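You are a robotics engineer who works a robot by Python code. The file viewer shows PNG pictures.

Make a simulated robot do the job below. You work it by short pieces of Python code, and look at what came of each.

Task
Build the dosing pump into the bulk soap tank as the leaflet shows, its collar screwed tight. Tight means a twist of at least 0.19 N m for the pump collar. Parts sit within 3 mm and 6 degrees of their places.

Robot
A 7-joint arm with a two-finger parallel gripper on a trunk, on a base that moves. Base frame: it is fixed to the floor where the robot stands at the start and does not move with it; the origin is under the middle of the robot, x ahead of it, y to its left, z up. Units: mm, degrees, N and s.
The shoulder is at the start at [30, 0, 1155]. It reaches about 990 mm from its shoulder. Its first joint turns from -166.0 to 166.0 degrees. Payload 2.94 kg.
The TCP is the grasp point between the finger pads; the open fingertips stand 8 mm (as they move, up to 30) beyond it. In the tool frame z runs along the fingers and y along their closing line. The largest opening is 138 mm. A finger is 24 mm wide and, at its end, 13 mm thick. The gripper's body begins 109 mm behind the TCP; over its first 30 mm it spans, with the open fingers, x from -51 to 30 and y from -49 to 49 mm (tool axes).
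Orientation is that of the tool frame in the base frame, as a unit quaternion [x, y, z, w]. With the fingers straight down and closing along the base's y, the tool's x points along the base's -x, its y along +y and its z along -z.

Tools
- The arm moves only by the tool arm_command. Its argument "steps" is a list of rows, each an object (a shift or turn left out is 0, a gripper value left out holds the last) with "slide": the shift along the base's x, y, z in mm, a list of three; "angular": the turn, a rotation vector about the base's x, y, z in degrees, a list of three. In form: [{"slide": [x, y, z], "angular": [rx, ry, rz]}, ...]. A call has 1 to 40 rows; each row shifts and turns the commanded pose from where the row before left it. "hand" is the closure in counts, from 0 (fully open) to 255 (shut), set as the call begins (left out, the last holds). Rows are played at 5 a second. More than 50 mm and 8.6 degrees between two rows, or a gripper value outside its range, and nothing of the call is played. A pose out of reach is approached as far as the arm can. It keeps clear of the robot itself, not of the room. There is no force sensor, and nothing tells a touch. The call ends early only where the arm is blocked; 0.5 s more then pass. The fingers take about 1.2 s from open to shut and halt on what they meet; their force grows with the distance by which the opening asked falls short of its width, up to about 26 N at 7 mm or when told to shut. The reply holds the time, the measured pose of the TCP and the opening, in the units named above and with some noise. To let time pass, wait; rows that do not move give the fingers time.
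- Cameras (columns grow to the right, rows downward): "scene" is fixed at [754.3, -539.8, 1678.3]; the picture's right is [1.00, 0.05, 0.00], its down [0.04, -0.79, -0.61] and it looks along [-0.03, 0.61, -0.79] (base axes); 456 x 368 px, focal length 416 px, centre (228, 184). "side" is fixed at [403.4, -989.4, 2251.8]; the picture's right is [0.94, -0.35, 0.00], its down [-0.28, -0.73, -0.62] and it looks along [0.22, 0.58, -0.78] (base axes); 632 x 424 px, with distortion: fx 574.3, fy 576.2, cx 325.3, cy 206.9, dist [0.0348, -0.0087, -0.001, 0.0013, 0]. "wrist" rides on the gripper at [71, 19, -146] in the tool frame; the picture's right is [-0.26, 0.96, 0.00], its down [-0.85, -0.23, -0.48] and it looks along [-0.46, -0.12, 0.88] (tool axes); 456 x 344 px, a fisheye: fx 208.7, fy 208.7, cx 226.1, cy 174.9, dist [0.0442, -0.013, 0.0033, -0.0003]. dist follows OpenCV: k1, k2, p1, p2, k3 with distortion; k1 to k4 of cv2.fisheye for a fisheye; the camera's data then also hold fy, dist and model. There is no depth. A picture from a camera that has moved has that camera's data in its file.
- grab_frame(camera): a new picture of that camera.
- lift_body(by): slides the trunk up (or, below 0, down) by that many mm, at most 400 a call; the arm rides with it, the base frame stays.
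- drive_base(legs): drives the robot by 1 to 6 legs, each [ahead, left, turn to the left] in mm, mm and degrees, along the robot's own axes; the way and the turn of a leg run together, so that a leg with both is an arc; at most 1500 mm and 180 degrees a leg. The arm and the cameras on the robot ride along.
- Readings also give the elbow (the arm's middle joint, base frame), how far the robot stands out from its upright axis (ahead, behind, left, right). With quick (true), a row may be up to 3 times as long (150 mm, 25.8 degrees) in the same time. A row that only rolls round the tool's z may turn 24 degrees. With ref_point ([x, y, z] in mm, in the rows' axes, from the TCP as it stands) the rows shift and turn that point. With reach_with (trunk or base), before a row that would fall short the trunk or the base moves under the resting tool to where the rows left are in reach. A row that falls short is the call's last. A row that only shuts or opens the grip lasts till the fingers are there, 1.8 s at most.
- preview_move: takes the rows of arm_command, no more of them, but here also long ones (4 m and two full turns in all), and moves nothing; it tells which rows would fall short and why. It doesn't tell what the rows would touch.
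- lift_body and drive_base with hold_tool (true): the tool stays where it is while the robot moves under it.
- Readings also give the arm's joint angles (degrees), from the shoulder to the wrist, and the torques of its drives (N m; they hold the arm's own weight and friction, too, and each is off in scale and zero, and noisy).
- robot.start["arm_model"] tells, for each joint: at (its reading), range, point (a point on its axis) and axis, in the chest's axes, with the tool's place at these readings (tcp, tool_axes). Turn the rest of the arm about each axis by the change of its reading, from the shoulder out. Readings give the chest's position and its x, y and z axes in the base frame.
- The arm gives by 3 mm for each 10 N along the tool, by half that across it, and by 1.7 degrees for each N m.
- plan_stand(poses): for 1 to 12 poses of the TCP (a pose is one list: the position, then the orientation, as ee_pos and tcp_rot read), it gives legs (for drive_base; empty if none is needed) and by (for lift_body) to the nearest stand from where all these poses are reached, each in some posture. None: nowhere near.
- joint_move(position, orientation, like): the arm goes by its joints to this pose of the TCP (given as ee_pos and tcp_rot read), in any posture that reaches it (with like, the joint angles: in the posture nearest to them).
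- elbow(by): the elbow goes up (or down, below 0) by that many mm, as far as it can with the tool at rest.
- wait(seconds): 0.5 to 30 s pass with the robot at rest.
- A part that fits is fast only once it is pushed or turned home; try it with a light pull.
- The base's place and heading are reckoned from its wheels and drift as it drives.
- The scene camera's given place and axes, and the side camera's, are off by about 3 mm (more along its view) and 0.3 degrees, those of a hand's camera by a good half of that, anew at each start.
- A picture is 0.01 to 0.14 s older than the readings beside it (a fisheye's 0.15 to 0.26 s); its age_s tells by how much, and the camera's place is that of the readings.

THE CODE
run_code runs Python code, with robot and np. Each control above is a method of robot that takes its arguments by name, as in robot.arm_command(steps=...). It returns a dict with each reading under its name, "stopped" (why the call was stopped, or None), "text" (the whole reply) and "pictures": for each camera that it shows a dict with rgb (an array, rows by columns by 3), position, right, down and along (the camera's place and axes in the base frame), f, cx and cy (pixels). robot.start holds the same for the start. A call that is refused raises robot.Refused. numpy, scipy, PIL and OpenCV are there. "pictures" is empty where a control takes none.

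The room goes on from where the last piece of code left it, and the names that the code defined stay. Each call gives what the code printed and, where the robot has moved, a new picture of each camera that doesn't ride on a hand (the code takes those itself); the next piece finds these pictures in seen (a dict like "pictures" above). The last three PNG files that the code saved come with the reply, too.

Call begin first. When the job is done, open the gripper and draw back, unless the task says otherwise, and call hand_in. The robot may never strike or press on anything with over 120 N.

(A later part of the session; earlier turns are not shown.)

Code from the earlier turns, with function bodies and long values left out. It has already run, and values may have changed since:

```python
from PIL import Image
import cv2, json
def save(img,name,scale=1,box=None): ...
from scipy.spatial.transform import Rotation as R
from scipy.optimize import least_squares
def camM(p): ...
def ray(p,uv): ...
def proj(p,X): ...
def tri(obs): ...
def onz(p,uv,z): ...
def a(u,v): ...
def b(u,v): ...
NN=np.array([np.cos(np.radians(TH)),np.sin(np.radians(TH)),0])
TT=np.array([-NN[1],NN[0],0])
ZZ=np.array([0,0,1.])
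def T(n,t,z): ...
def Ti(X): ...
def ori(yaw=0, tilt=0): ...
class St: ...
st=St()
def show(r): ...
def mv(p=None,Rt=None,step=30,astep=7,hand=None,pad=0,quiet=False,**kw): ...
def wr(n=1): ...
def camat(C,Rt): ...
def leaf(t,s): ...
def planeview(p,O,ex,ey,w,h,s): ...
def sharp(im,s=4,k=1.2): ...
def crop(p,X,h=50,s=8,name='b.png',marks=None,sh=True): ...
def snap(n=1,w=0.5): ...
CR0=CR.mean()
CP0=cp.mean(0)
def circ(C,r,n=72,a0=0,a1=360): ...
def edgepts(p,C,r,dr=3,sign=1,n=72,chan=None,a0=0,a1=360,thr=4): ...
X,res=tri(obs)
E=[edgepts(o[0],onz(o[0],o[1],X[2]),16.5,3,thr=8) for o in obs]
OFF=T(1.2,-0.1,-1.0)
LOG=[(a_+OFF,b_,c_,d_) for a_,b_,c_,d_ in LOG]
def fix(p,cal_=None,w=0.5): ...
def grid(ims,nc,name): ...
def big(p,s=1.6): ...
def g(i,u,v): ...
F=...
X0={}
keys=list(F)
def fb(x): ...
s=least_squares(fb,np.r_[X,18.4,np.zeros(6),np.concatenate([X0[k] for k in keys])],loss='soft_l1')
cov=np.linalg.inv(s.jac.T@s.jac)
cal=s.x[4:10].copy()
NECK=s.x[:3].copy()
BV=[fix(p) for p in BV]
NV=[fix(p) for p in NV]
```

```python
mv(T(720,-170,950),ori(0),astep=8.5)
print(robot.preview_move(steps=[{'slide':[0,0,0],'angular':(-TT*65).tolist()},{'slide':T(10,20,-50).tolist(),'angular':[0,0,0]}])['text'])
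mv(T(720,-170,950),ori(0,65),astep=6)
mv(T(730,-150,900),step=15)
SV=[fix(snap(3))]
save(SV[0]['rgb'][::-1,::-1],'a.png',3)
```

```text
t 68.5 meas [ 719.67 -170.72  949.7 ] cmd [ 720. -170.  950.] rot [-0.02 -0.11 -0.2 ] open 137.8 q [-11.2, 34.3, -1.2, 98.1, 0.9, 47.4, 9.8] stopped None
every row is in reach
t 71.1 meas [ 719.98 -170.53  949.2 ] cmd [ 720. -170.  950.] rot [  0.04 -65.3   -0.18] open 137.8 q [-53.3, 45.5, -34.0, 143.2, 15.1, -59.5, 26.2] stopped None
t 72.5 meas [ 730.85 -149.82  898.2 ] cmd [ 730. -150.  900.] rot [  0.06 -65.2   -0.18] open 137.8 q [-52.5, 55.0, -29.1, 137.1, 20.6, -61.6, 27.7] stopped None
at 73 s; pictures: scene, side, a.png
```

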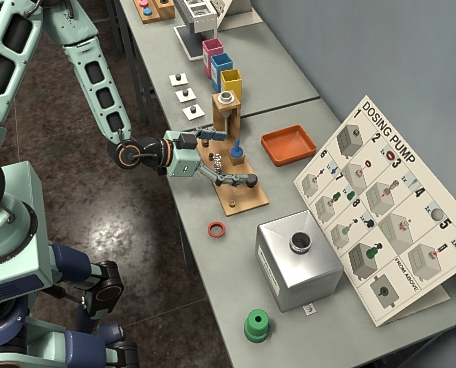

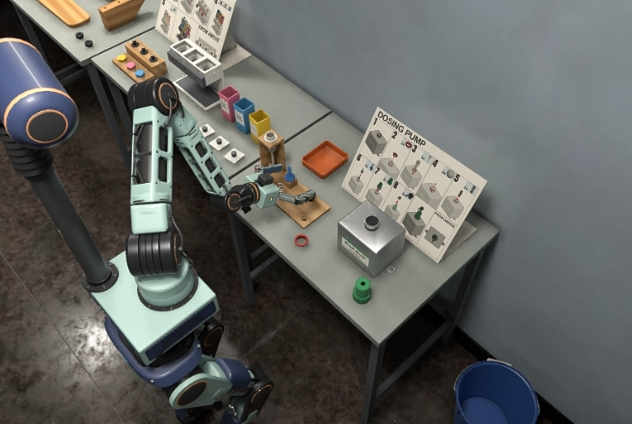

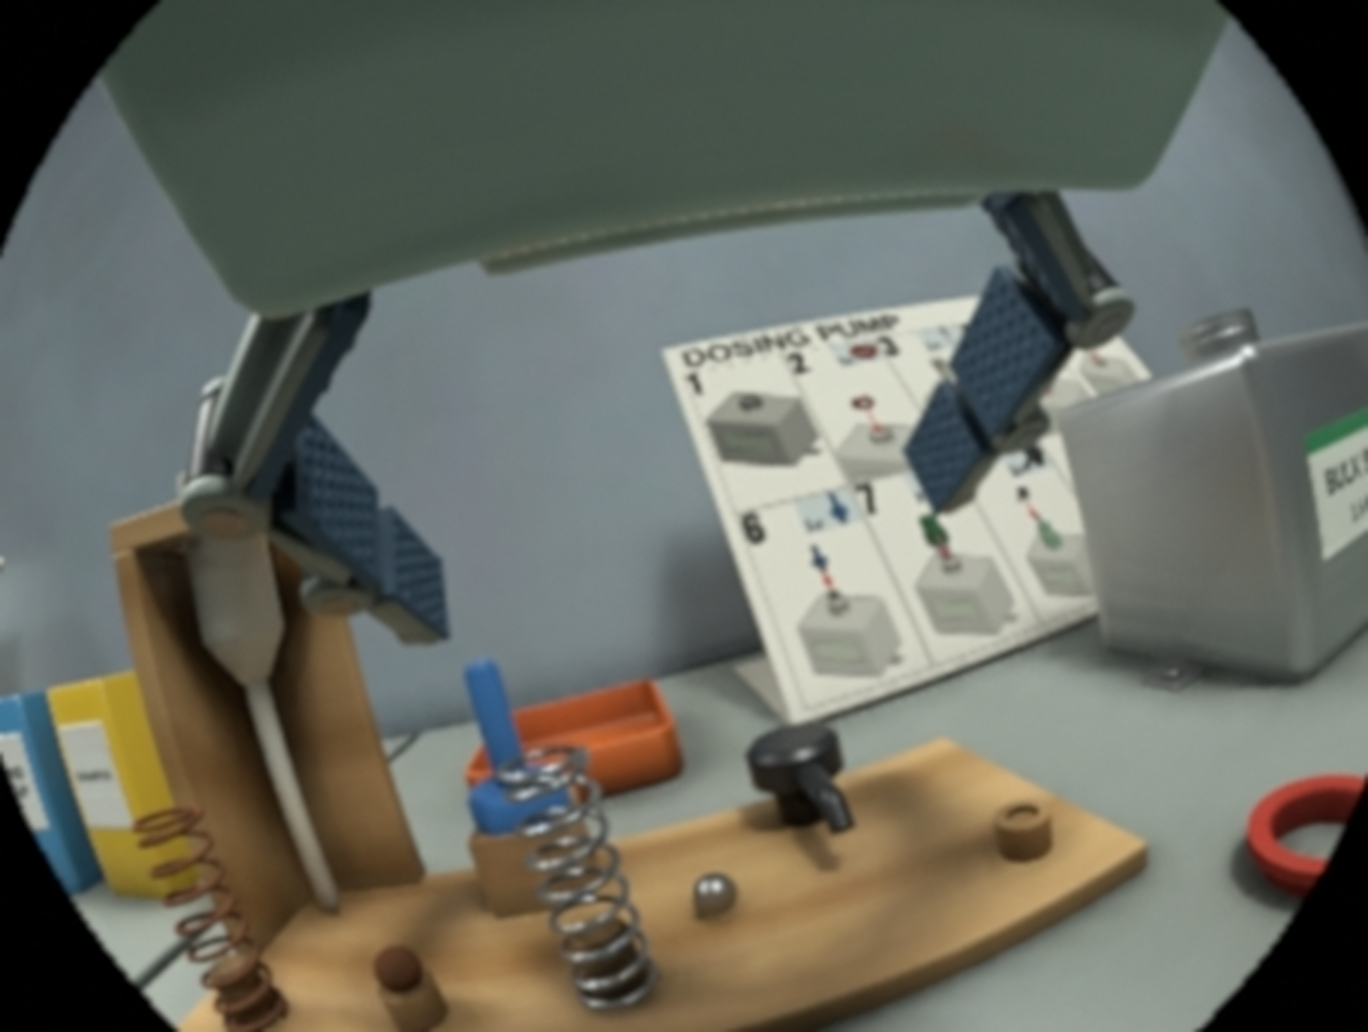

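```python
def g2(u,v,s=3): return (455-((u+.5)/s-.5),343-((v+.5)/s-.5))
p=SV[0]
for k,uv in {'ball':(714,893),'seat':(1022,815),'rust':(398,968),'bFR':(1147,845),'bBR':(945,738),'ptop':(481,665),'head':(796,740),'leafBL':(792,724)}.items():
    obs=[(BV[i],x) for i,x in F[k]]+[(p,g2(*uv))]
    Xk,res=tri(obs); print(k,Ti(Xk),res,'pred px err',proj(p,X0[k])-g2(*uv))
from PIL import ImageDraw
def elev(p,C,w=80,z0=775,z1=875,s=8,sh=True,gridstep=10):
    # view on the vertical plane through C facing the camera, with mm grid ticks
    d=np.array(C)-p['position']; d[2]=0; d/=np.linalg.norm(d); ex=np.cross(d,ZZ)
    O=np.array([C[0],C[1],z1])-ex*w/2
    im=planeview(p,O,ex,-ZZ,w,z1-z0,s)
    if sh: im=sharp(im,s*0.9,1.0)
    I=Image.fromarray(im); D=ImageDraw.Draw(I)
    for z in range(int(np.ceil(z0/gridstep)*gridstep),int(z1),gridstep):
        y=(z1-z)*s; D.line([(0,y),(25,y)],fill=(255,255,0)); D.text((27,y-5),str(z),fill=(255,255,0))
    for x in range(-int(w/2//10*10),int(w/2)+1,10):
        D.line([((x+w/2)*s,0),((x+w/2)*s,30 if x==0 else 12)],fill=(255,255,0))
    for y in range(0,I.height,12): D.point((w/2*s,y),fill=(0,255,255))
    return np.array(I)
grid([elev(p,X0['ball'],40),elev(p,X0['rust'],40),elev(p,X0['seat'],40),elev(p,X0['ptop'],40)],4,'a.png')
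grid([elev(p,X0['head'],60),elev(p,T(705,-107,800),60),elev(p,X0['ring'],60)],3,'b.png')
grid([elev(p,X0['body'],80,775,965,5)],1,'c.png')
```

```text
ball [ 731.92 -130.97  796.3 ] [0.26 0.82 0.29 0.26 0.31 0.81 0.27 0.41] pred px err [0.19 1.09]
seat [ 707.   -215.35  796.64] [2.01 0.6  1.32 0.71 1.43 0.45 1.03 2.79] pred px err [-0.97 -6.71]
rust [706.34 -47.05 802.84] [1.93 0.69 0.78 0.35 2.07 1.17 1.04 2.86 3.33] pred px err [-3.36 -8.1 ]
bFR [ 682.67 -239.99  786.98] [2.17 0.4  0.57 0.7  1.9  0.99 0.58 0.38] pred px err [-0.49 -1.  ]
bBR [ 800.47 -240.44  786.66] [0.56 0.27 1.83 1.62 1.95 1.18 0.69 0.89 0.74] pred px err [ 0.07 -0.98]
ptop [770.95 -75.34 868.92] [0.97 1.61 2.19 5.6  3.56 2.1  1.93 3.27] pred px err [ 0.2 -6.1]
head [ 776.45 -171.84  815.17] [3.04 0.76 0.98 0.62 0.5  0.53 0.36 0.47 2.91] pred px err [ 0.02 -4.91]
leafBL [ 891.34 -197.92  785.3 ] [0.65 1.29 2.95 0.45 1.82 0.2  1.72] pred px err [-0.2   1.42]
at 73 s; pictures: a.png, b.png, c.png
```

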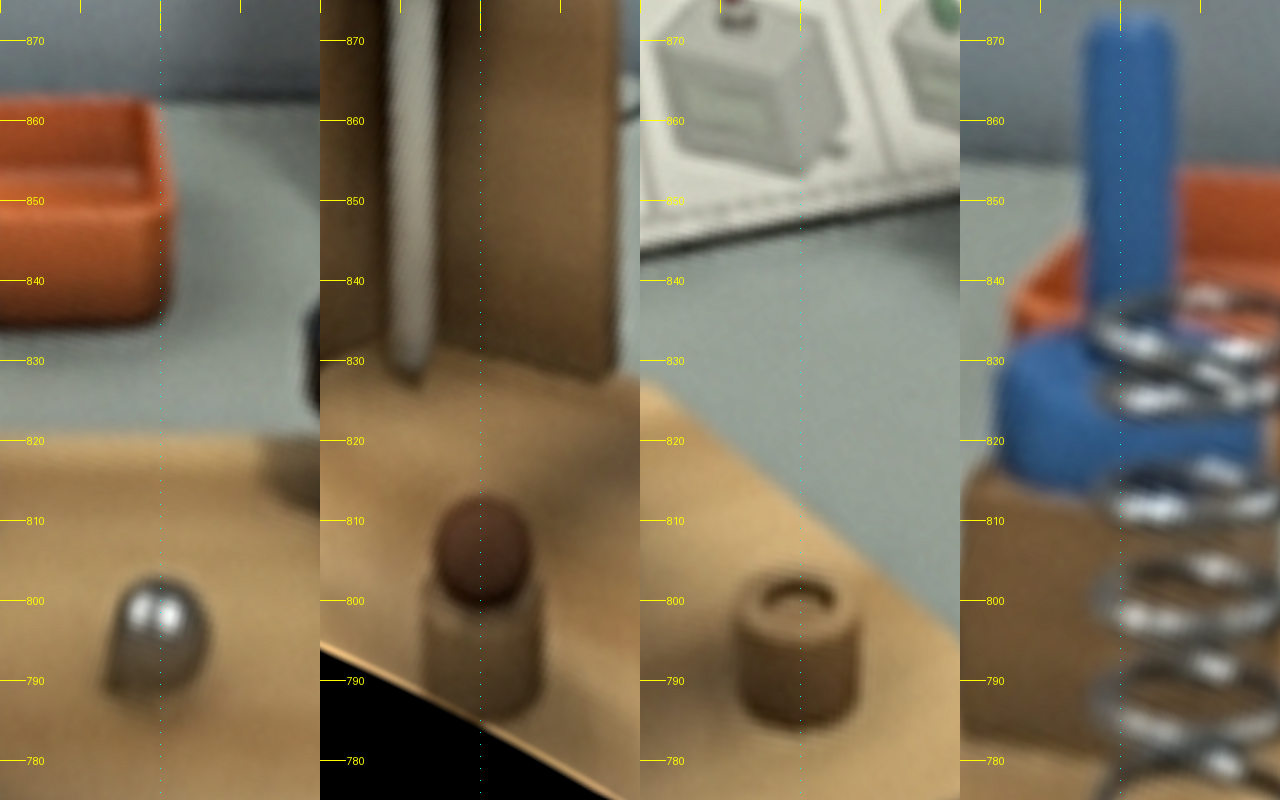

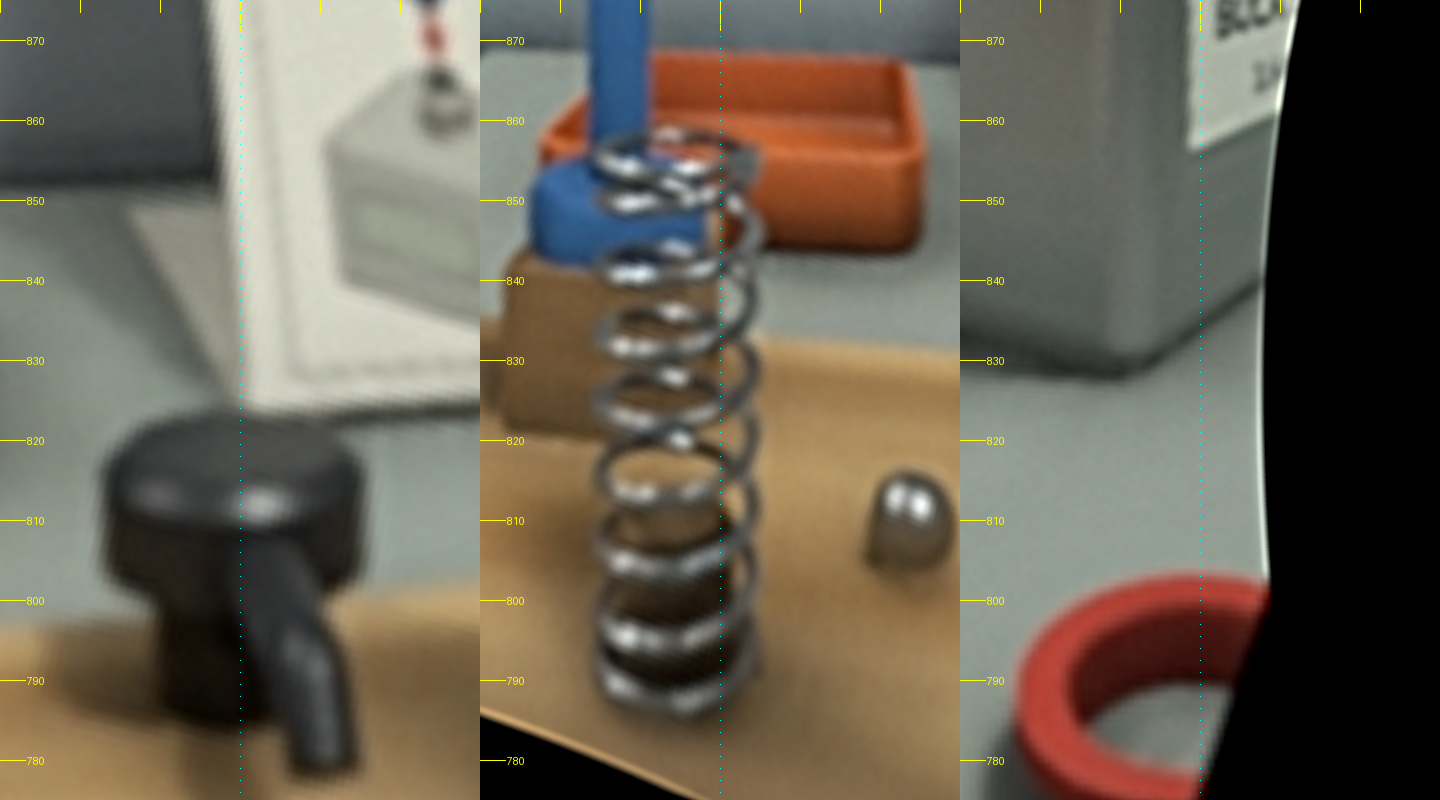

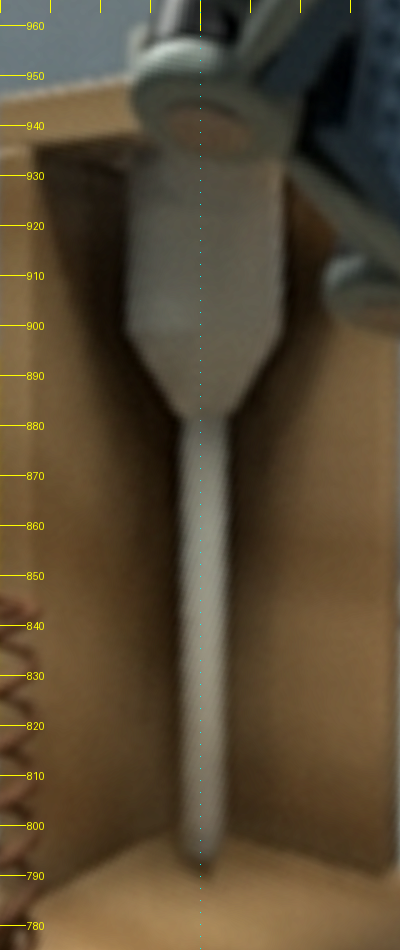

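```python
mv(T(660,-200,900),step=20)
mv(T(660,-285,860),step=20)
SV.append(fix(snap(3)))
mv(T(650,-285,910),step=20)
mv(T(655,-545,900),step=25)
SV.append(fix(snap(3)))
mv(T(655,-500,1000),step=25)
mv(T(790,-455,1000),step=20)
SV.append(fix(snap(3)))
grid([elev(SV[1],X0['ring'],70,760,820,10),elev(SV[3],NECK,70,895,955,10)],2,'a.png')
grid([elev(SV[2],T(646,-531,800),90,755,875,8)],1,'b.png')
grid([cv2.resize(p['rgb'][::-1,::-1],None,fx=1.5,fy=1.5) for p in SV[1:]],2,'c.png')
```

```text
t 74.1 meas [ 677.26 -186.2   899.9 ] cmd [ 660. -200.  900.] rot [  0.21 -65.12  -0.07] open 137.8 q [-51.4, 57.0, -28.6, 146.8, 18.8, -72.6, 32.3] stopped None
t 75.5 meas [ 680.16 -271.7   860.1 ] cmd [ 660. -285.  860.] rot [  0.09 -65.04  -0.09] open 137.8 q [-38.4, 70.8, -32.3, 144.2, 8.1, -86.9, 38.6] stopped None
t 76.8 meas [ 675.85 -271.63  877.1 ] cmd [ 650. -285.  910.] rot [ -0.03 -65.03  -0.21] open 137.8 q [-39.8, 67.9, -34.6, 146.8, 6.3, -86.2, 39.1] stopped None
t 79.5 meas [ 681.27 -530.45  867.3 ] cmd [ 655. -545.  900.] rot [  0.32 -65.12   0.05] open 137.8 q [-4.2, 87.0, -56.9, 124.7, -21.5, -104.3, 48.7] stopped None
t 81.5 meas [ 681.19 -487.57  966.8 ] cmd [ 655. -500. 1000.] rot [ -0.15 -65.02  -0.33] open 137.8 q [-15.5, 75.0, -68.1, 137.2, -30.6, -103.0, 53.3] stopped None
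t 83.8 meas [ 817.63 -442.2   967.3 ] cmd [ 790. -455. 1000.] rot [ -0.15 -65.02  -0.33] open 137.8 q [-26.5, 72.0, -66.2, 122.1, -26.1, -78.7, 62.9] stopped None
at 84 s; pictures: scene, side, a.png, b.png, c.png
```

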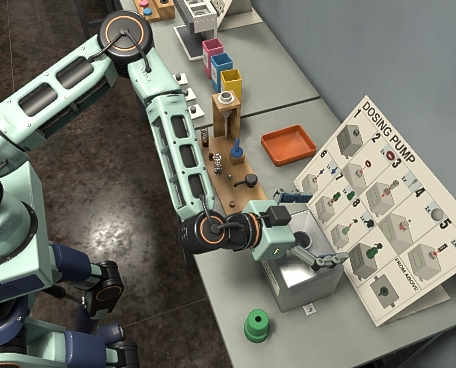

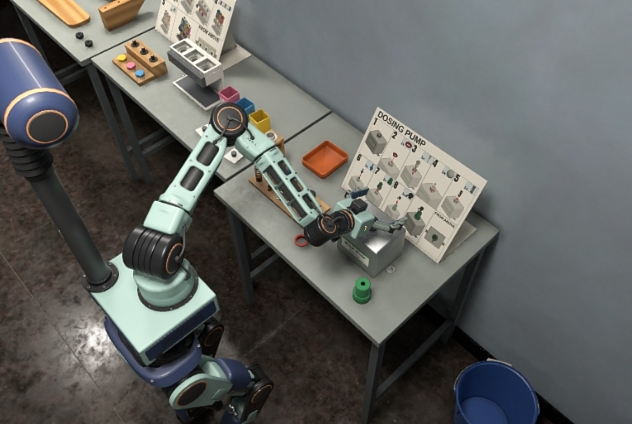

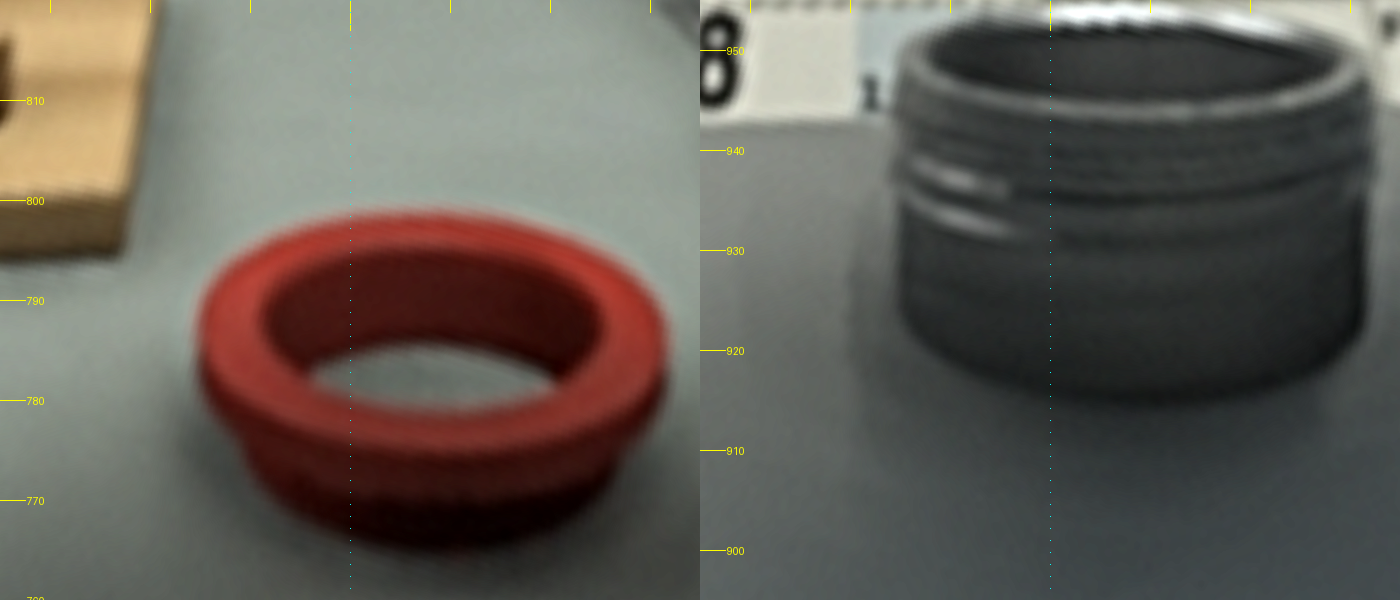

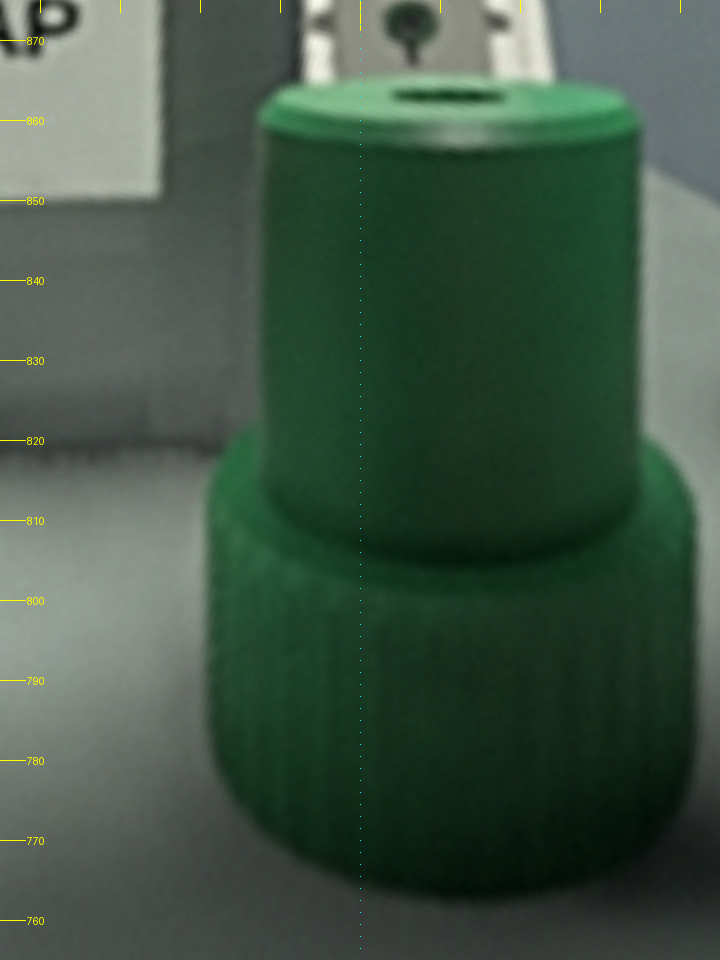

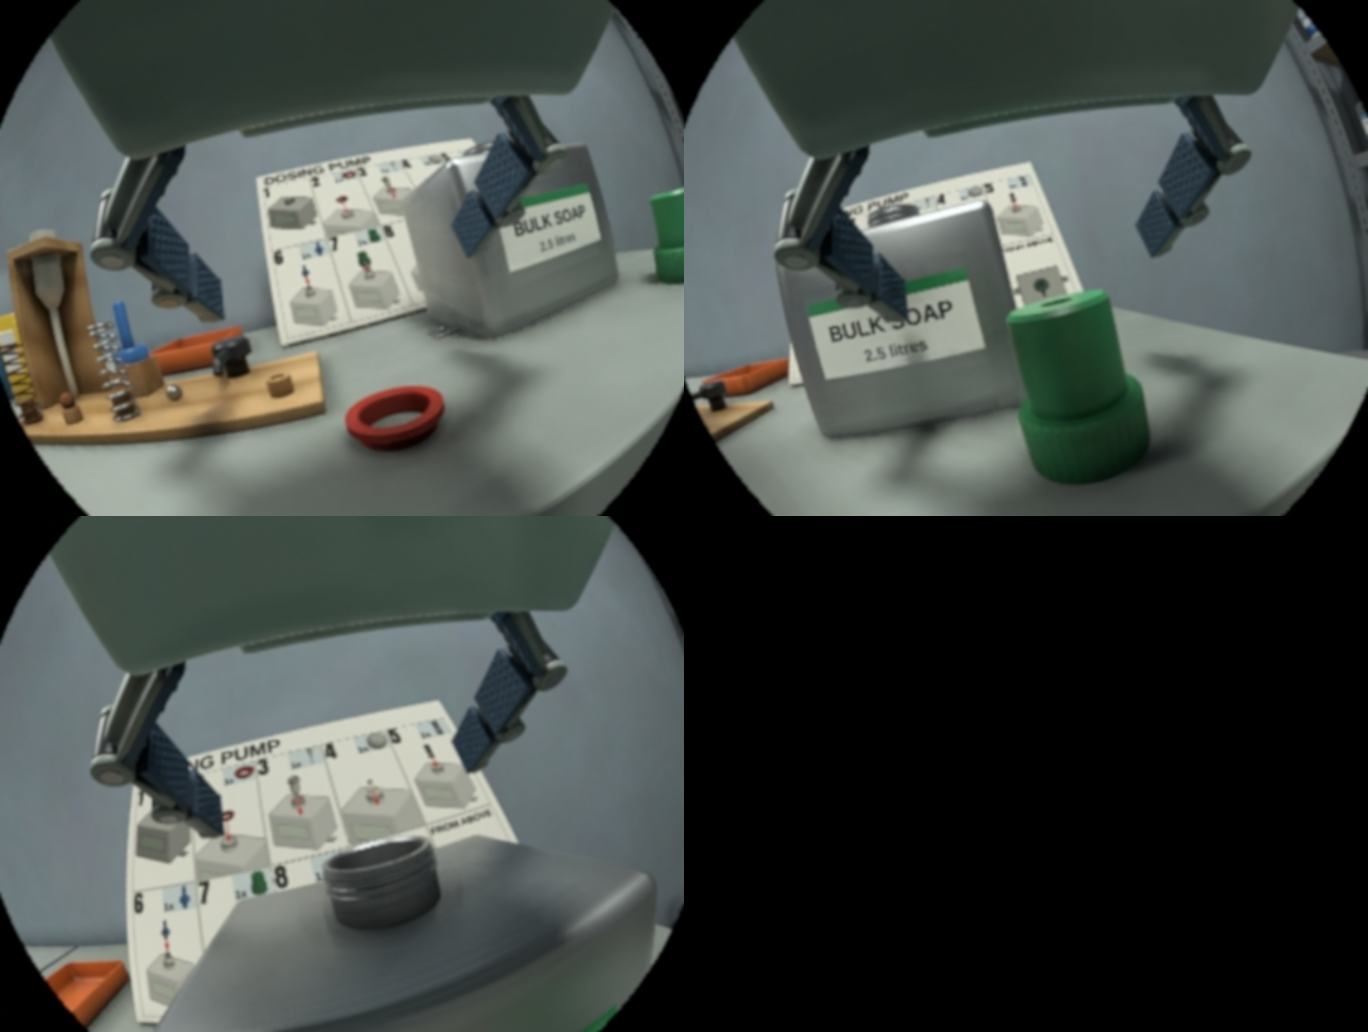

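```python
print(st.last['text'])
DIFF=[]
def resync():
    r=robot.wait(seconds=0.5); st.p=np.array(r['ee_pos']); st.R=R.from_quat(r['tcp_rot']); DIFF.clear()
def mv(p=None,Rt=None,step=30,astep=7,hand=None,pad=0,quiet=False,free=True,tol=5,**kw):
    p=st.p.copy() if p is None else np.array(p,float); Rt=st.R if Rt is None else Rt
    d=p-st.p; rv=(Rt*st.R.inv()).as_rotvec(degrees=True)
    n=int(max(1,np.ceil(np.linalg.norm(d)/step-1e-6),np.ceil(np.linalg.norm(rv)/astep-1e-6)))
    rows=[{'slide':(d/n).tolist(),'angular':(rv/n).tolist()}]*n+[{'slide':[0,0,0],'angular':[0,0,0]}]*pad
    for i in range(0,len(rows),40):
        k=dict(steps=rows[i:i+40],**kw)
        if hand is not None: k['hand']=int(hand)
        r=robot.arm_command(**k); st.last=r
        if r['stopped'] or 'short' in r['text']:
            print('STOPPED',r['text']); st.p=np.array(r['ee_pos']); st.R=R.from_quat(r['tcp_rot']); DIFF.clear(); raise RuntimeError('stopped')
    st.p=p; st.R=Rt
    e=np.array(r['ee_pos'])-p; er=(R.from_quat(r['tcp_rot'])*Rt.inv()).as_rotvec(degrees=True)
    if not quiet: show(r)
    if np.linalg.norm(e)>tol:
        print('DEVIATION',Ti(e),r['text']); raise RuntimeError('deviation')
    if free and (np.linalg.norm(d)>0.5 or np.linalg.norm(rv)>0.5): DIFF.append(np.r_[e,er])
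    return r
def rezero():
    m=np.mean(DIFF,0); print('rezero',len(DIFF),Ti(m[:3]),Ti(m[3:]),'sd',np.std(DIFF,0))
    st.p=st.p+m[:3]; st.R=R.from_rotvec(m[3:],degrees=True)*st.R
    for i in range(len(DIFF)): DIFF[i]=DIFF[i]-m
resync()
mv(T(810,-440,1050),step=20)
mv(T(790,-380,1050),ori(0,30),astep=6)
mv(T(720,-300,1030),ori(0),astep=6)
for i in (1,2,3): SV[i]=fix(SV[i],w=1)
grid([elev(SV[1],X0['ring'],70,760,820,10),elev(SV[3],NECK,70,895,955,10)],2,'a.png')
```

```text
clock: 83.8
ee_pos: [925.1, -90.8, 967.3]
tcp_rot: [-0.164, 0.827, 0.105, 0.527]
opening: 137.8
joint angles: [-26.5, 72.0, -66.2, 122.1, -26.1, -78.7, 62.9]
joint torques: [-0.3, -19.26, -5.4, -1.21, 1.87, -1.17, -0.04]
elbow: [546.6, 84.6, 1253.0]
joints allow a turn about the tool's z of: [310.0, -280.0]
trunk travel left (down, up): [-375.0, 79.0]
robot x, y, heading: [273.6, -167.8, 22.7]
stands out: [643.0, 283.0, 283.0, 283.0]
chest position: [272.1, -169.5, 1154.9]
chest axes: [[0.9218, 0.3876, 0.0], [-0.3876, 0.9218, -0.0001], [0.0, 0.0001, 1.0]]
t 86.2 meas [ 808.35 -439.49 1050.5 ] cmd [ 810. -440. 1050.] rot [ -0.03 -65.03  -0.21] open 137.8 q [-31.1, 63.6, -75.9, 124.9, -37.0, -76.8, 67.6] stopped None
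t 87.9 meas [ 787.92 -377.64 1049.4 ] cmd [ 790. -380. 1050.] rot [ -0.12 -29.89   0.12] open 137.8 q [-41.3, 60.4, -88.5, 108.2, -89.3, -68.3, 107.9] stopped None
t 89.3 meas [ 717.8  -299.57 1030.9 ] cmd [ 720. -300. 1030.] rot [-0.45  0.09 -0.2 ] open 137.8 q [-45.9, 65.6, -90.0, 96.3, -114.5, -87.0, 130.3] stopped None
at 89 s; pictures: scene, side, a.png
```

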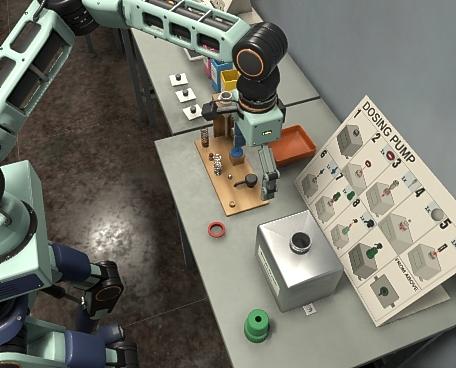

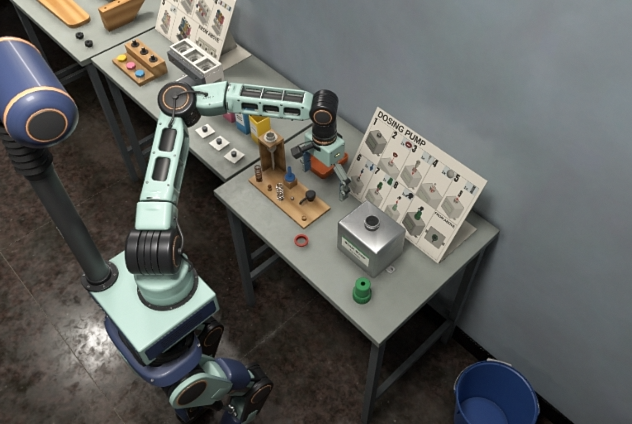

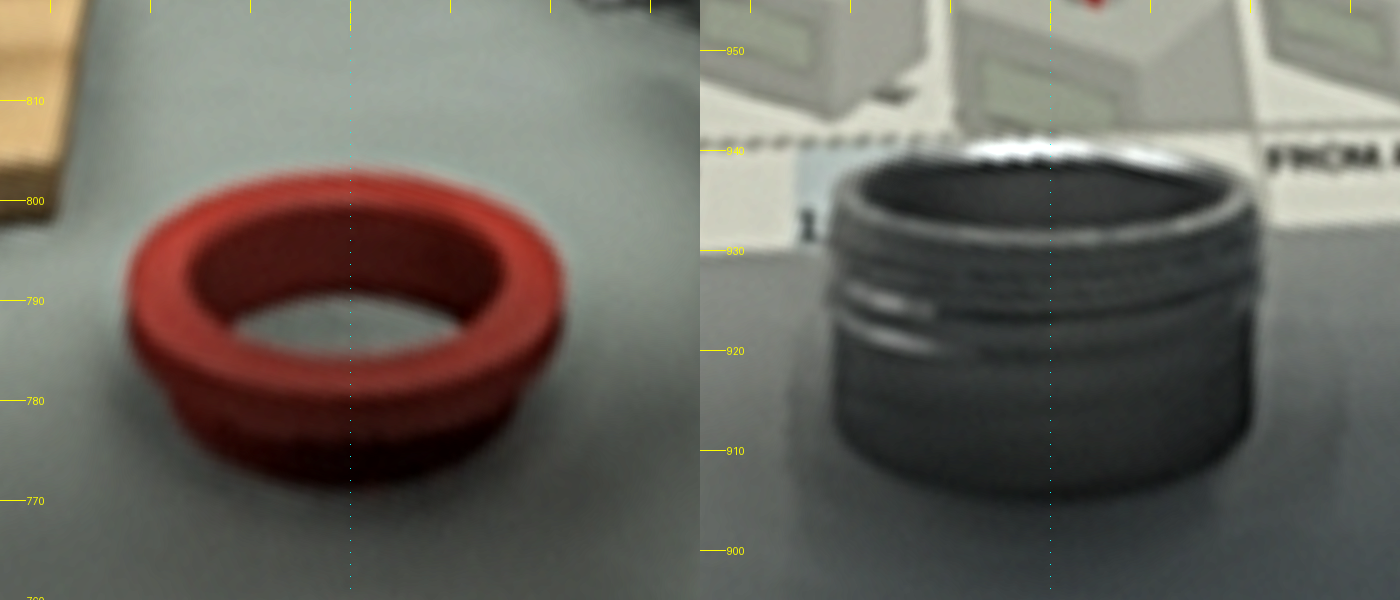

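```python
r=robot.elbow(by=250); print(r['text'])
resync()
for d in [(10,0,0),(0,10,0),(0,0,10),(-10,0,0),(0,-10,0),(0,0,-10),(-40,20,0)]:
    mv(st.p+T(*d),ori(0),quiet=True)
rezero()
mv(T(680,-280,1000),ori(0))
GV=[]
for h in [0,100,150,175,200,225,255]:
    r=mv(hand=h,pad=4,quiet=True); p=fix(snap(2)); GV.append(p); print(h,p['open'])
grid([crop(p,p['tp'],70,3.4,None) for p in GV[1:]],3,'a.png')
```

```text
clock: 91.2
ee_pos: [777.1, 1.1, 1029.4]
tcp_rot: [-0.196, 0.981, -0.001, 0.0]
opening: 137.8
joint angles: [-23.7, 31.2, -37.8, 96.1, -158.7, -60.1, 159.2]
joint torques: [-0.32, -18.37, -2.32, -7.2, 0.03, -0.17, -0.01]
elbow: [459.5, -19.3, 1451.3]
out of reach, approached as far as the arm can: row 1
trunk travel left (down, up): [-375.0, 79.0]
robot x, y, heading: [273.6, -167.8, 22.7]
stands out: [584.0, 283.0, 283.0, 283.0]
chest position: [272.9, -168.8, 1154.7]
chest axes: [[0.9218, 0.3876, 0.0], [-0.3876, 0.9218, -0.0001], [0.0, 0.0001, 1.0]]
rezero 7 [1.78 0.43 0.43] [-0.07 -0.02  0.33] sd [0.71 0.84 0.5  0.08 0.08 0.06]
t 97.1 meas [ 679.03 -279.8  1002.  ] cmd [ 680. -280. 1000.] rot [ 0.05  0.22 -0.2 ] open 137.8 q [-42.9, 37.6, -60.4, 106.5, -141.8, -59.3, 146.8] stopped None
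0 137.8
100 84.0
150 57.0
175 42.8
200 30.2
225 16.0
255 0.0
at 111 s; pictures: scene, side, a.png
```

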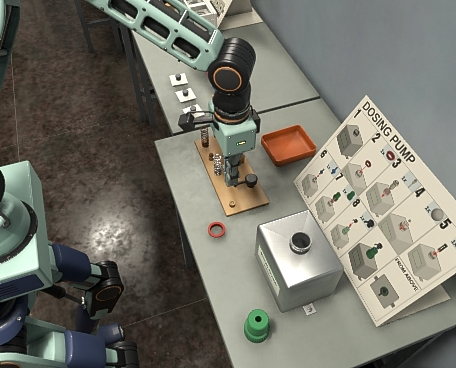

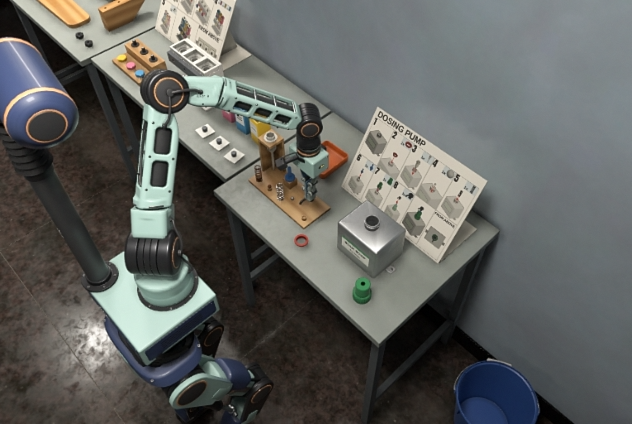

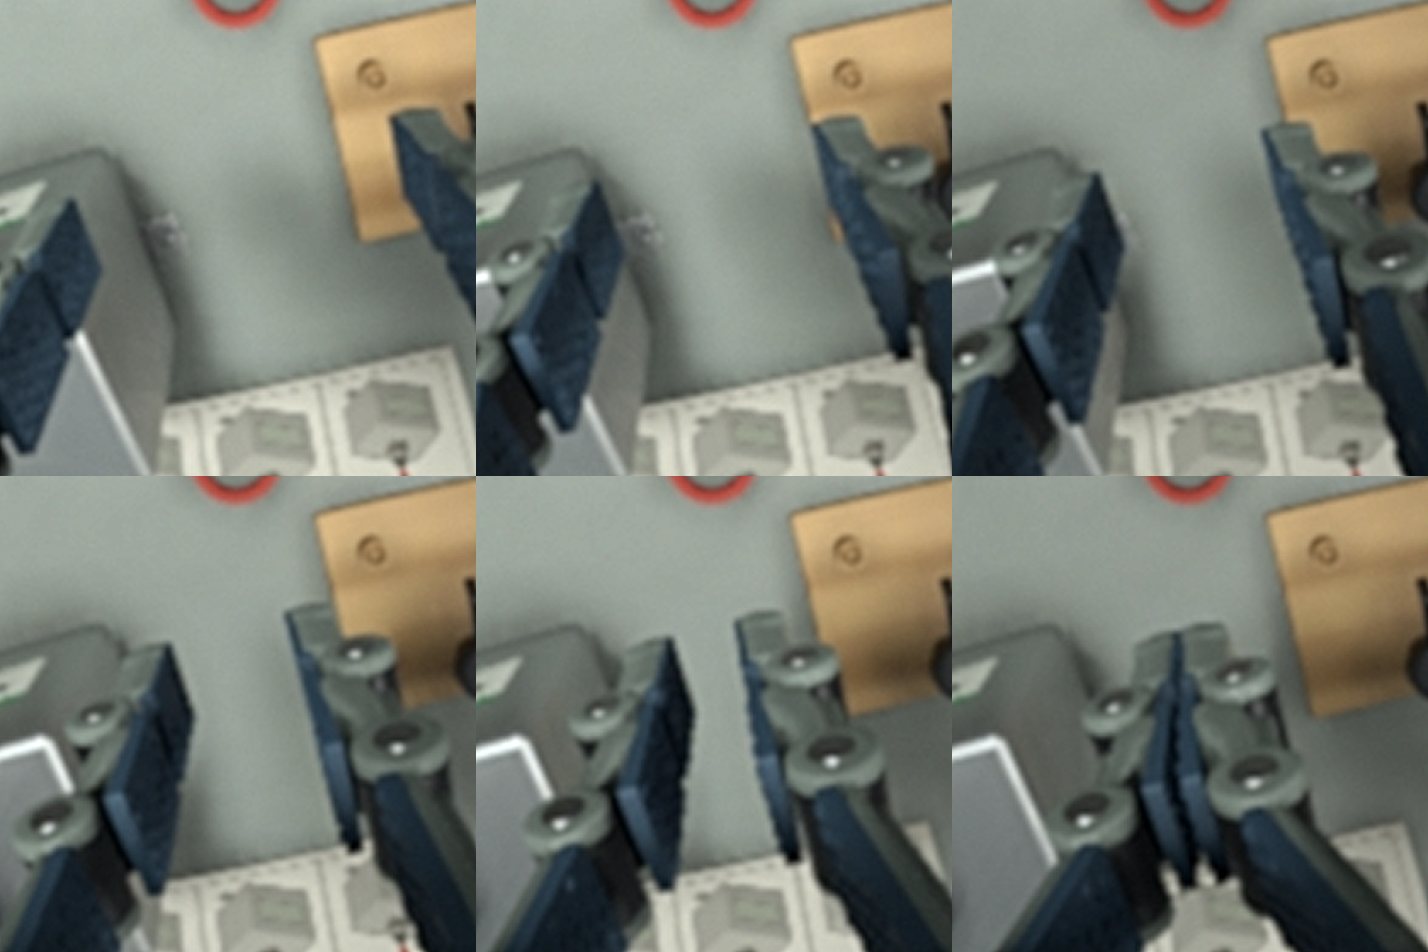

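```python
def toolray(p,uv): return p['tR'].inv().apply(p['position']-p['tp']), p['tR'].inv().apply(ray(p,uv))
def ontool(p,uv,ax,val):
    o,d=toolray(p,uv); return o+d*(val-o[ax])/d[ax]
u,v=proj(GV[1],GV[1]['tp']); u0,v0=round(u-70),round(v-70)
def gp(i,x,y): return (u0+(x-476*((i-1)%3)+.5)/3.4-.5, v0+(y-476*((i-1)//3)+.5)/3.4-.5)
for i,(L_,R_,Lb) in {1:((73,200),(391,117),(102,268)),2:((597,184),(812,126),(625,252)),3:((1097,174),(1262,131),(1124,244)),4:((169,644),(286,612),(195,716)),5:((670,638),(735,622),(695,710)),6:((1181,632),(1181,632),(1181,632))}.items():
    p=GV[i]; print(p['open'],ontool(p,gp(i,*L_),0,12),ontool(p,gp(i,*R_),0,12),ontool(p,gp(i,*Lb),0,-12), '| by y',ontool(p,gp(i,*L_),1,-p['open']/2),ontool(p,gp(i,*Lb),1,-p['open']/2))
mv(T(660,-260,1160),ori(0))
r=robot.joint_move(position=st.p.tolist(),orientation=ori(0).as_quat().tolist(),like=[0,12,0,100,0,68,0]); print(r['text'])
```

```text
84.0 [ 12.   -41.73  23.07] [12.   42.7  23.49] [-12.   -43.58  29.07] | by y [ 11.75 -42.    23.79] [ -9.98 -42.    24.77]
57.0 [ 12.   -28.48  25.15] [12.   28.91 26.75] [-12.   -29.66  31.79] | by y [ 11.98 -28.5   25.2 ] [-10.1  -28.5   27.67]
42.8 [ 12.   -22.17  27.87] [12.   22.21 27.86] [-12.   -22.92  33.25] | by y [ 13.05 -21.4   24.71] [ -9.12 -21.4   26.98]
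30.2 [ 12.   -15.48  27.48] [12.   15.93 28.66] [-12.   -16.02  32.11] | by y [ 12.62 -15.1   25.64] [ -9.93 -15.1   27.62]
16.0 [12.   -8.62 26.94] [12.    8.7  26.22] [-12.    -9.02  32.13] | by y [13.25 -8.   23.23] [-9.15 -8.   25.96]
0.0 [12.    0.81 24.48] [12.    0.81 24.48] [-12.    -7.28  94.85] | by y [ 9.6   0.   31.53] [ 9.6   0.   31.53]
t 112.3 meas [ 659.76 -259.33 1158.9 ] cmd [ 660. -260. 1160.] rot [-0.09  0.13 -0.2 ] open 0.0 q [-60.5, 39.4, -90.8, 96.4, -140.5, -85.6, 146.0] stopped None
clock: 120.1
ee_pos: [709.9, 16.6, 1160.0]
tcp_rot: [-0.198, 0.98, 0.0, 0.001]
opening: 0.0
joint angles: [-0.8, 10.7, -0.6, 96.3, -0.1, 72.9, 0.4]
joint torques: [0.32, -16.17, 0.01, -7.38, 0.02, -0.14, -0.14]
elbow: [390.1, -121.0, 1501.9]
trunk travel left (down, up): [-375.0, 79.0]
robot x, y, heading: [273.6, -167.8, 22.7]
stands out: [526.0, 283.0, 283.0, 283.0]
chest position: [272.3, -169.2, 1154.7]
chest axes: [[0.9218, 0.3876, 0.0001], [-0.3876, 0.9218, 0.0], [-0.0001, -0.0001, 1.0]]
at 120 s; pictures: scene, side
```

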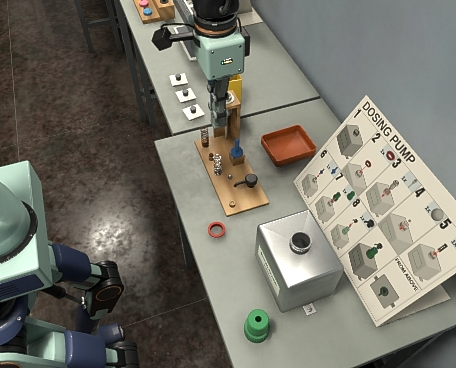

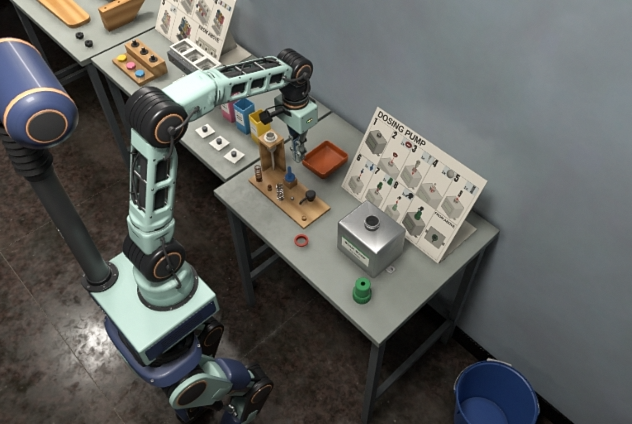

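```python
DIFF.clear()
def H(o): return int(round(255*(1-o/138.)))
def top(p,C,w=70,s=8,circles=(),sh=True):
    # top view of the plane z=C.z : right = -t, up = +n
    C=np.array(C); O=C+TT*w/2+NN*w/2
    im=planeview(p,O,-TT,-NN,w,w,s)
    if sh: im=sharp(im,s*0.9,0.8)
    im=np.ascontiguousarray(im); c=w*s/2
    for r_ in circles:
        for a_ in np.radians(np.arange(0,360,6)): cv2.circle(im,(int(round(c+r_*s*np.cos(a_))),int(round(c+r_*s*np.sin(a_)))),1,(255,255,0),-1)
    cv2.drawMarker(im,(int(c),int(c)),(0,255,255),cv2.MARKER_CROSS,12,1)
    return im
def fitc(p,C,r,dr=2.5,sign=1,chan=None,a0=0,a1=360,thr=4,fixr=False,n=72,it=2):
    C=np.array(C,float)
    for i in range(it):
        e=edgepts(p,C,r,dr,sign,n,chan,a0,a1,thr); Y=onz(p,e,C[2])
        s=least_squares(lambda c:np.r_[np.hypot(*(Y[:,:2]-c[:2]).T)-c[2],(c[2]-r)*(100 if fixr else 0)],[*C[:2],r],loss='soft_l1',f_scale=0.2)
        C[:2]=s.x[:2]; r=s.x[2]
    return C,r,np.std(s.fun),len(e)
RING=T(644.2,-272,792)
RED=(1,-0.5,-0.5)
mv(T(650,-272,1000),ori(0),hand=H(64))
RV=[]
for (dn,dt,z,yaw) in [(60,-19,880,0),(0,0,850,40),(0,0,850,-40),(0,0,850,0)]:
    mv(T(644.2+dn,-272+dt,z) if dn==0 else T(690,-280,z),ori(yaw)); RV.append(snap())
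rezero()
```

```text
t 121.8 meas [ 651.09 -271.96  999.1 ] cmd [ 650. -272. 1000.] rot [-0.2   0.16 -0.07] open 63.7 q [0.4, 19.7, -1.0, 112.5, 0.2, 47.8, -1.4] stopped None
t 123.3 meas [ 688.51 -279.44  879.2 ] cmd [ 690. -280.  880.] rot [-0.11  0.02 -0.07] open 63.7 q [1.3, 37.5, -0.8, 107.5, 0.5, 34.9, -2.4] stopped None
t 125.3 meas [ 645.19 -272.3   850.5 ] cmd [ 644.2 -272.   850. ] rot [-0.14 -0.09 39.97] open 63.7 q [8.1, 37.3, 8.1, 116.9, -11.6, 26.4, -31.2] stopped None
t 128.6 meas [ 645.32 -272.25  850.6 ] cmd [ 644.2 -272.   850. ] rot [  0.02   0.11 -39.94] open 63.7 q [-7.3, 37.6, -10.4, 116.7, 14.3, 27.0, 26.2] stopped None
t 130.8 meas [ 645.42 -272.28  850.9 ] cmd [ 644.2 -272.   850. ] rot [0.   0.   0.27] open 63.7 q [0.5, 37.1, -1.0, 116.7, 1.3, 26.2, -2.7] stopped None
rezero 5 [ 0.59 -0.05  0.06] [-0.07  0.03  0.03] sd [1.08 0.17 0.76 0.1  0.09 0.13]
at 131 s; pictures: scene, side
```

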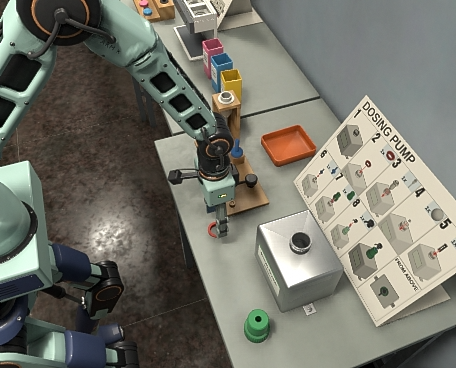

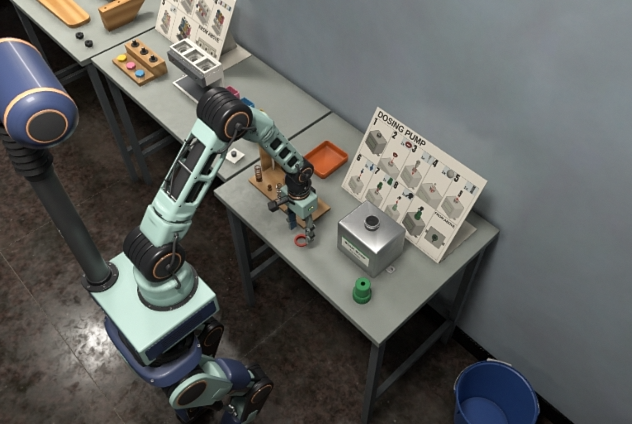

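```python
RV=[fix(p) for p in RV]
for p in RV+[BV[0],BV[1]]:
    C,r_,sd,n=fitc(p,RING,22,sign=-1,chan=RED); print(Ti(C),round(r_,2),round(sd,2),n)
grid([top(p,RING,60,6,(16,22)) for p in RV],4,'a.png')
```

```text
[ 643.72 -271.7   792.  ] 21.68 0.14 72
[ 644.21 -271.93  792.  ] 21.8 0.17 72
[ 643.99 -271.07  792.  ] 21.81 0.25 72
[ 643.99 -271.76  792.  ] 21.87 0.19 72
[ 642.52 -271.73  792.  ] 21.81 0.16 72
[ 644.19 -270.59  792.  ] 22.06 0.31 72
at 131 s; pictures: a.png
```

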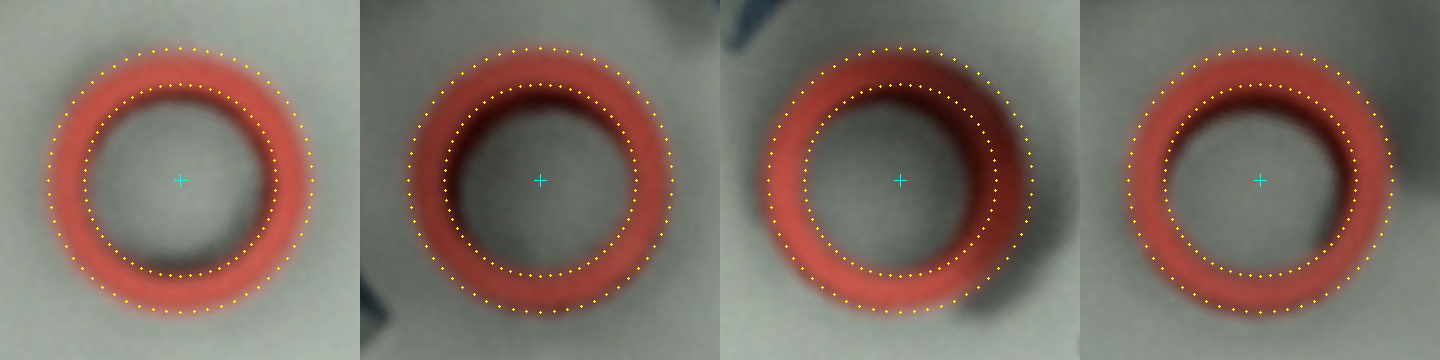

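```python
mv(T(644.3,-271.6,830),hand=H(54),step=10)
mv(T(644.3,-271.6,816.5),step=5)
p0=fix(snap())
r=mv(hand=H(39),pad=4); 
p1=fix(snap())
mv(T(644.3,-271.6,850),step=8)
p2=fix(snap(2))
grid([crop(p,p['tp']-ZZ*25,50,4.6,None) for p in (p0,p1,p2)],3,'a.png')
```

```text
t 132.2 meas [ 644.41 -270.56  829.5 ] cmd [ 644.3 -271.6  830. ] rot [0.   0.   0.16] open 54.4 q [0.4, 40.0, -0.9, 116.4, 1.4, 23.8, -2.5] stopped None
t 133.4 meas [ 644.33 -271.5   816.4 ] cmd [ 644.3 -271.6  816.5] rot [0.   0.   0.16] open 54.4 q [0.5, 42.0, -0.8, 115.9, 1.4, 22.2, -2.6] stopped None
t 135.2 meas [ 644.33 -271.5   816.4 ] cmd [ 644.3 -271.6  816.5] rot [0.   0.   0.16] open 44.4 q [0.5, 42.0, -0.8, 115.9, 1.4, 22.2, -2.6] stopped None
t 137.3 meas [ 644.93 -271.64  849.2 ] cmd [ 644.3 -271.6  850. ] rot [0.   0.   0.16] open 44.4 q [0.5, 37.1, -1.0, 116.8, 1.3, 26.2, -2.6] stopped None
at 138 s; pictures: scene, side, a.png
```

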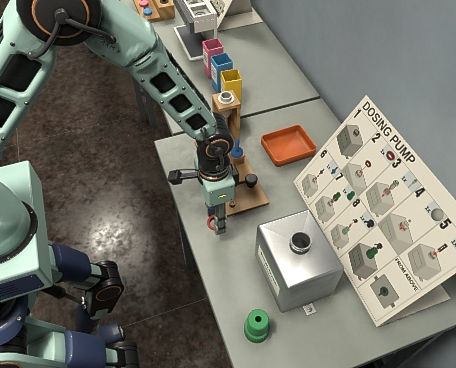

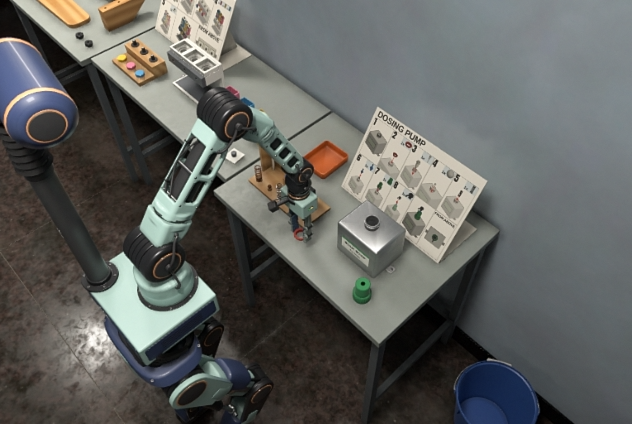

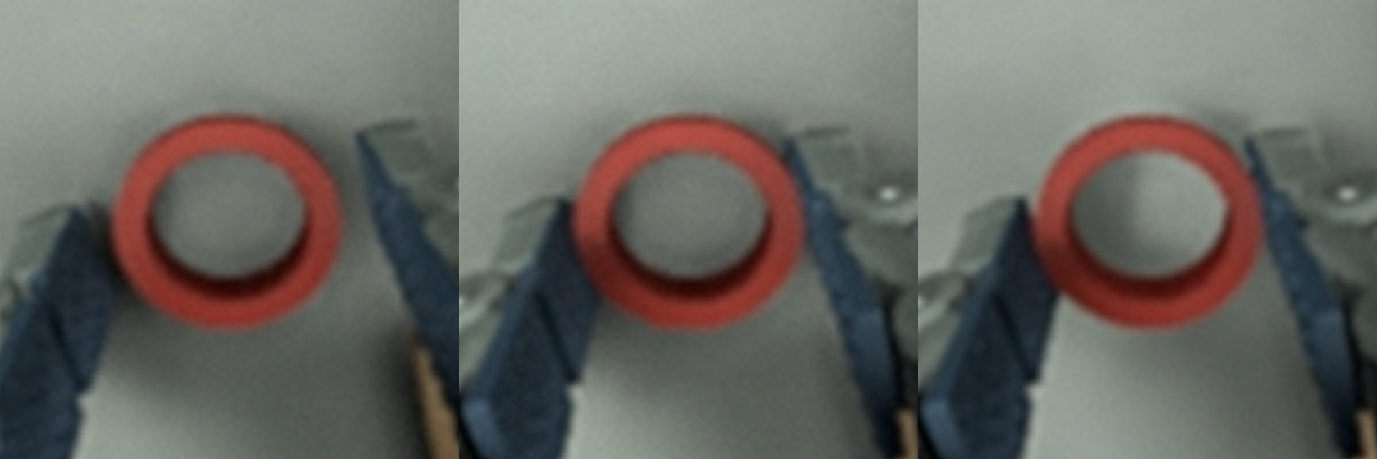

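```python
C,r_,sd,n=fitc(p2,p2['tp']-ZZ*24.5,22,sign=-1,chan=RED); print('ring in hand',Ti(C-p2['tp']),r_,sd)
mv(T(644.3,-271.6,1030),step=25)
mv(NECK*[1,1,0]+ZZ*1030,step=25)
pa=fix(snap(2))
mv(NECK*[1,1,0]+ZZ*1000,step=10)
pb=fix(snap(2))
NECK[2]=936
for p in (pa,pb):
    C,r_,sd,n=fitc(p,p['tp']-ZZ*24.5,22,sign=-1,chan=RED); print('ring',Ti(C),Ti(C-p['tp']),r_,sd)
grid([top(p,NECK,70,8,(18.5,21)) for p in (pa,pb)],2,'a.png')
```

```text
ring in hand [ -0.94   0.05 -24.5 ] 21.9241385414712 0.23227510689030328
t 139.9 meas [ 643.04 -270.96 1030.5 ] cmd [ 644.3 -271.6 1030. ] rot [0.   0.   0.16] open 38.4 q [-0.1, 16.1, -1.5, 112.0, 0.5, 51.9, -1.8] stopped None
t 142.1 meas [ 770.27 -440.29 1028.6 ] cmd [ 771.54 -441.01 1030.  ] rot [ 0.09 -0.13  0.16] open 38.4 q [15.2, 38.4, -4.2, 76.2, 3.0, 65.4, -19.9] stopped None
t 143.6 meas [ 768.26 -439.13  999.9 ] cmd [ 771.54 -441.01 1000.  ] rot [-0.05 -0.22  0.04] open 38.4 q [15.2, 40.1, -4.1, 78.3, 3.1, 61.5, -19.9] stopped None
ring [ 780.51 -443.86 1004.7 ] [  9.7   -3.24 -24.5 ] 24.148064404721467 0.4951848637325181
ring [ 779.8  -443.33  975.3 ] [ 10.09  -3.34 -24.5 ] 24.360080273569487 0.4634379830859021
at 144 s; pictures: scene, side, a.png
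```

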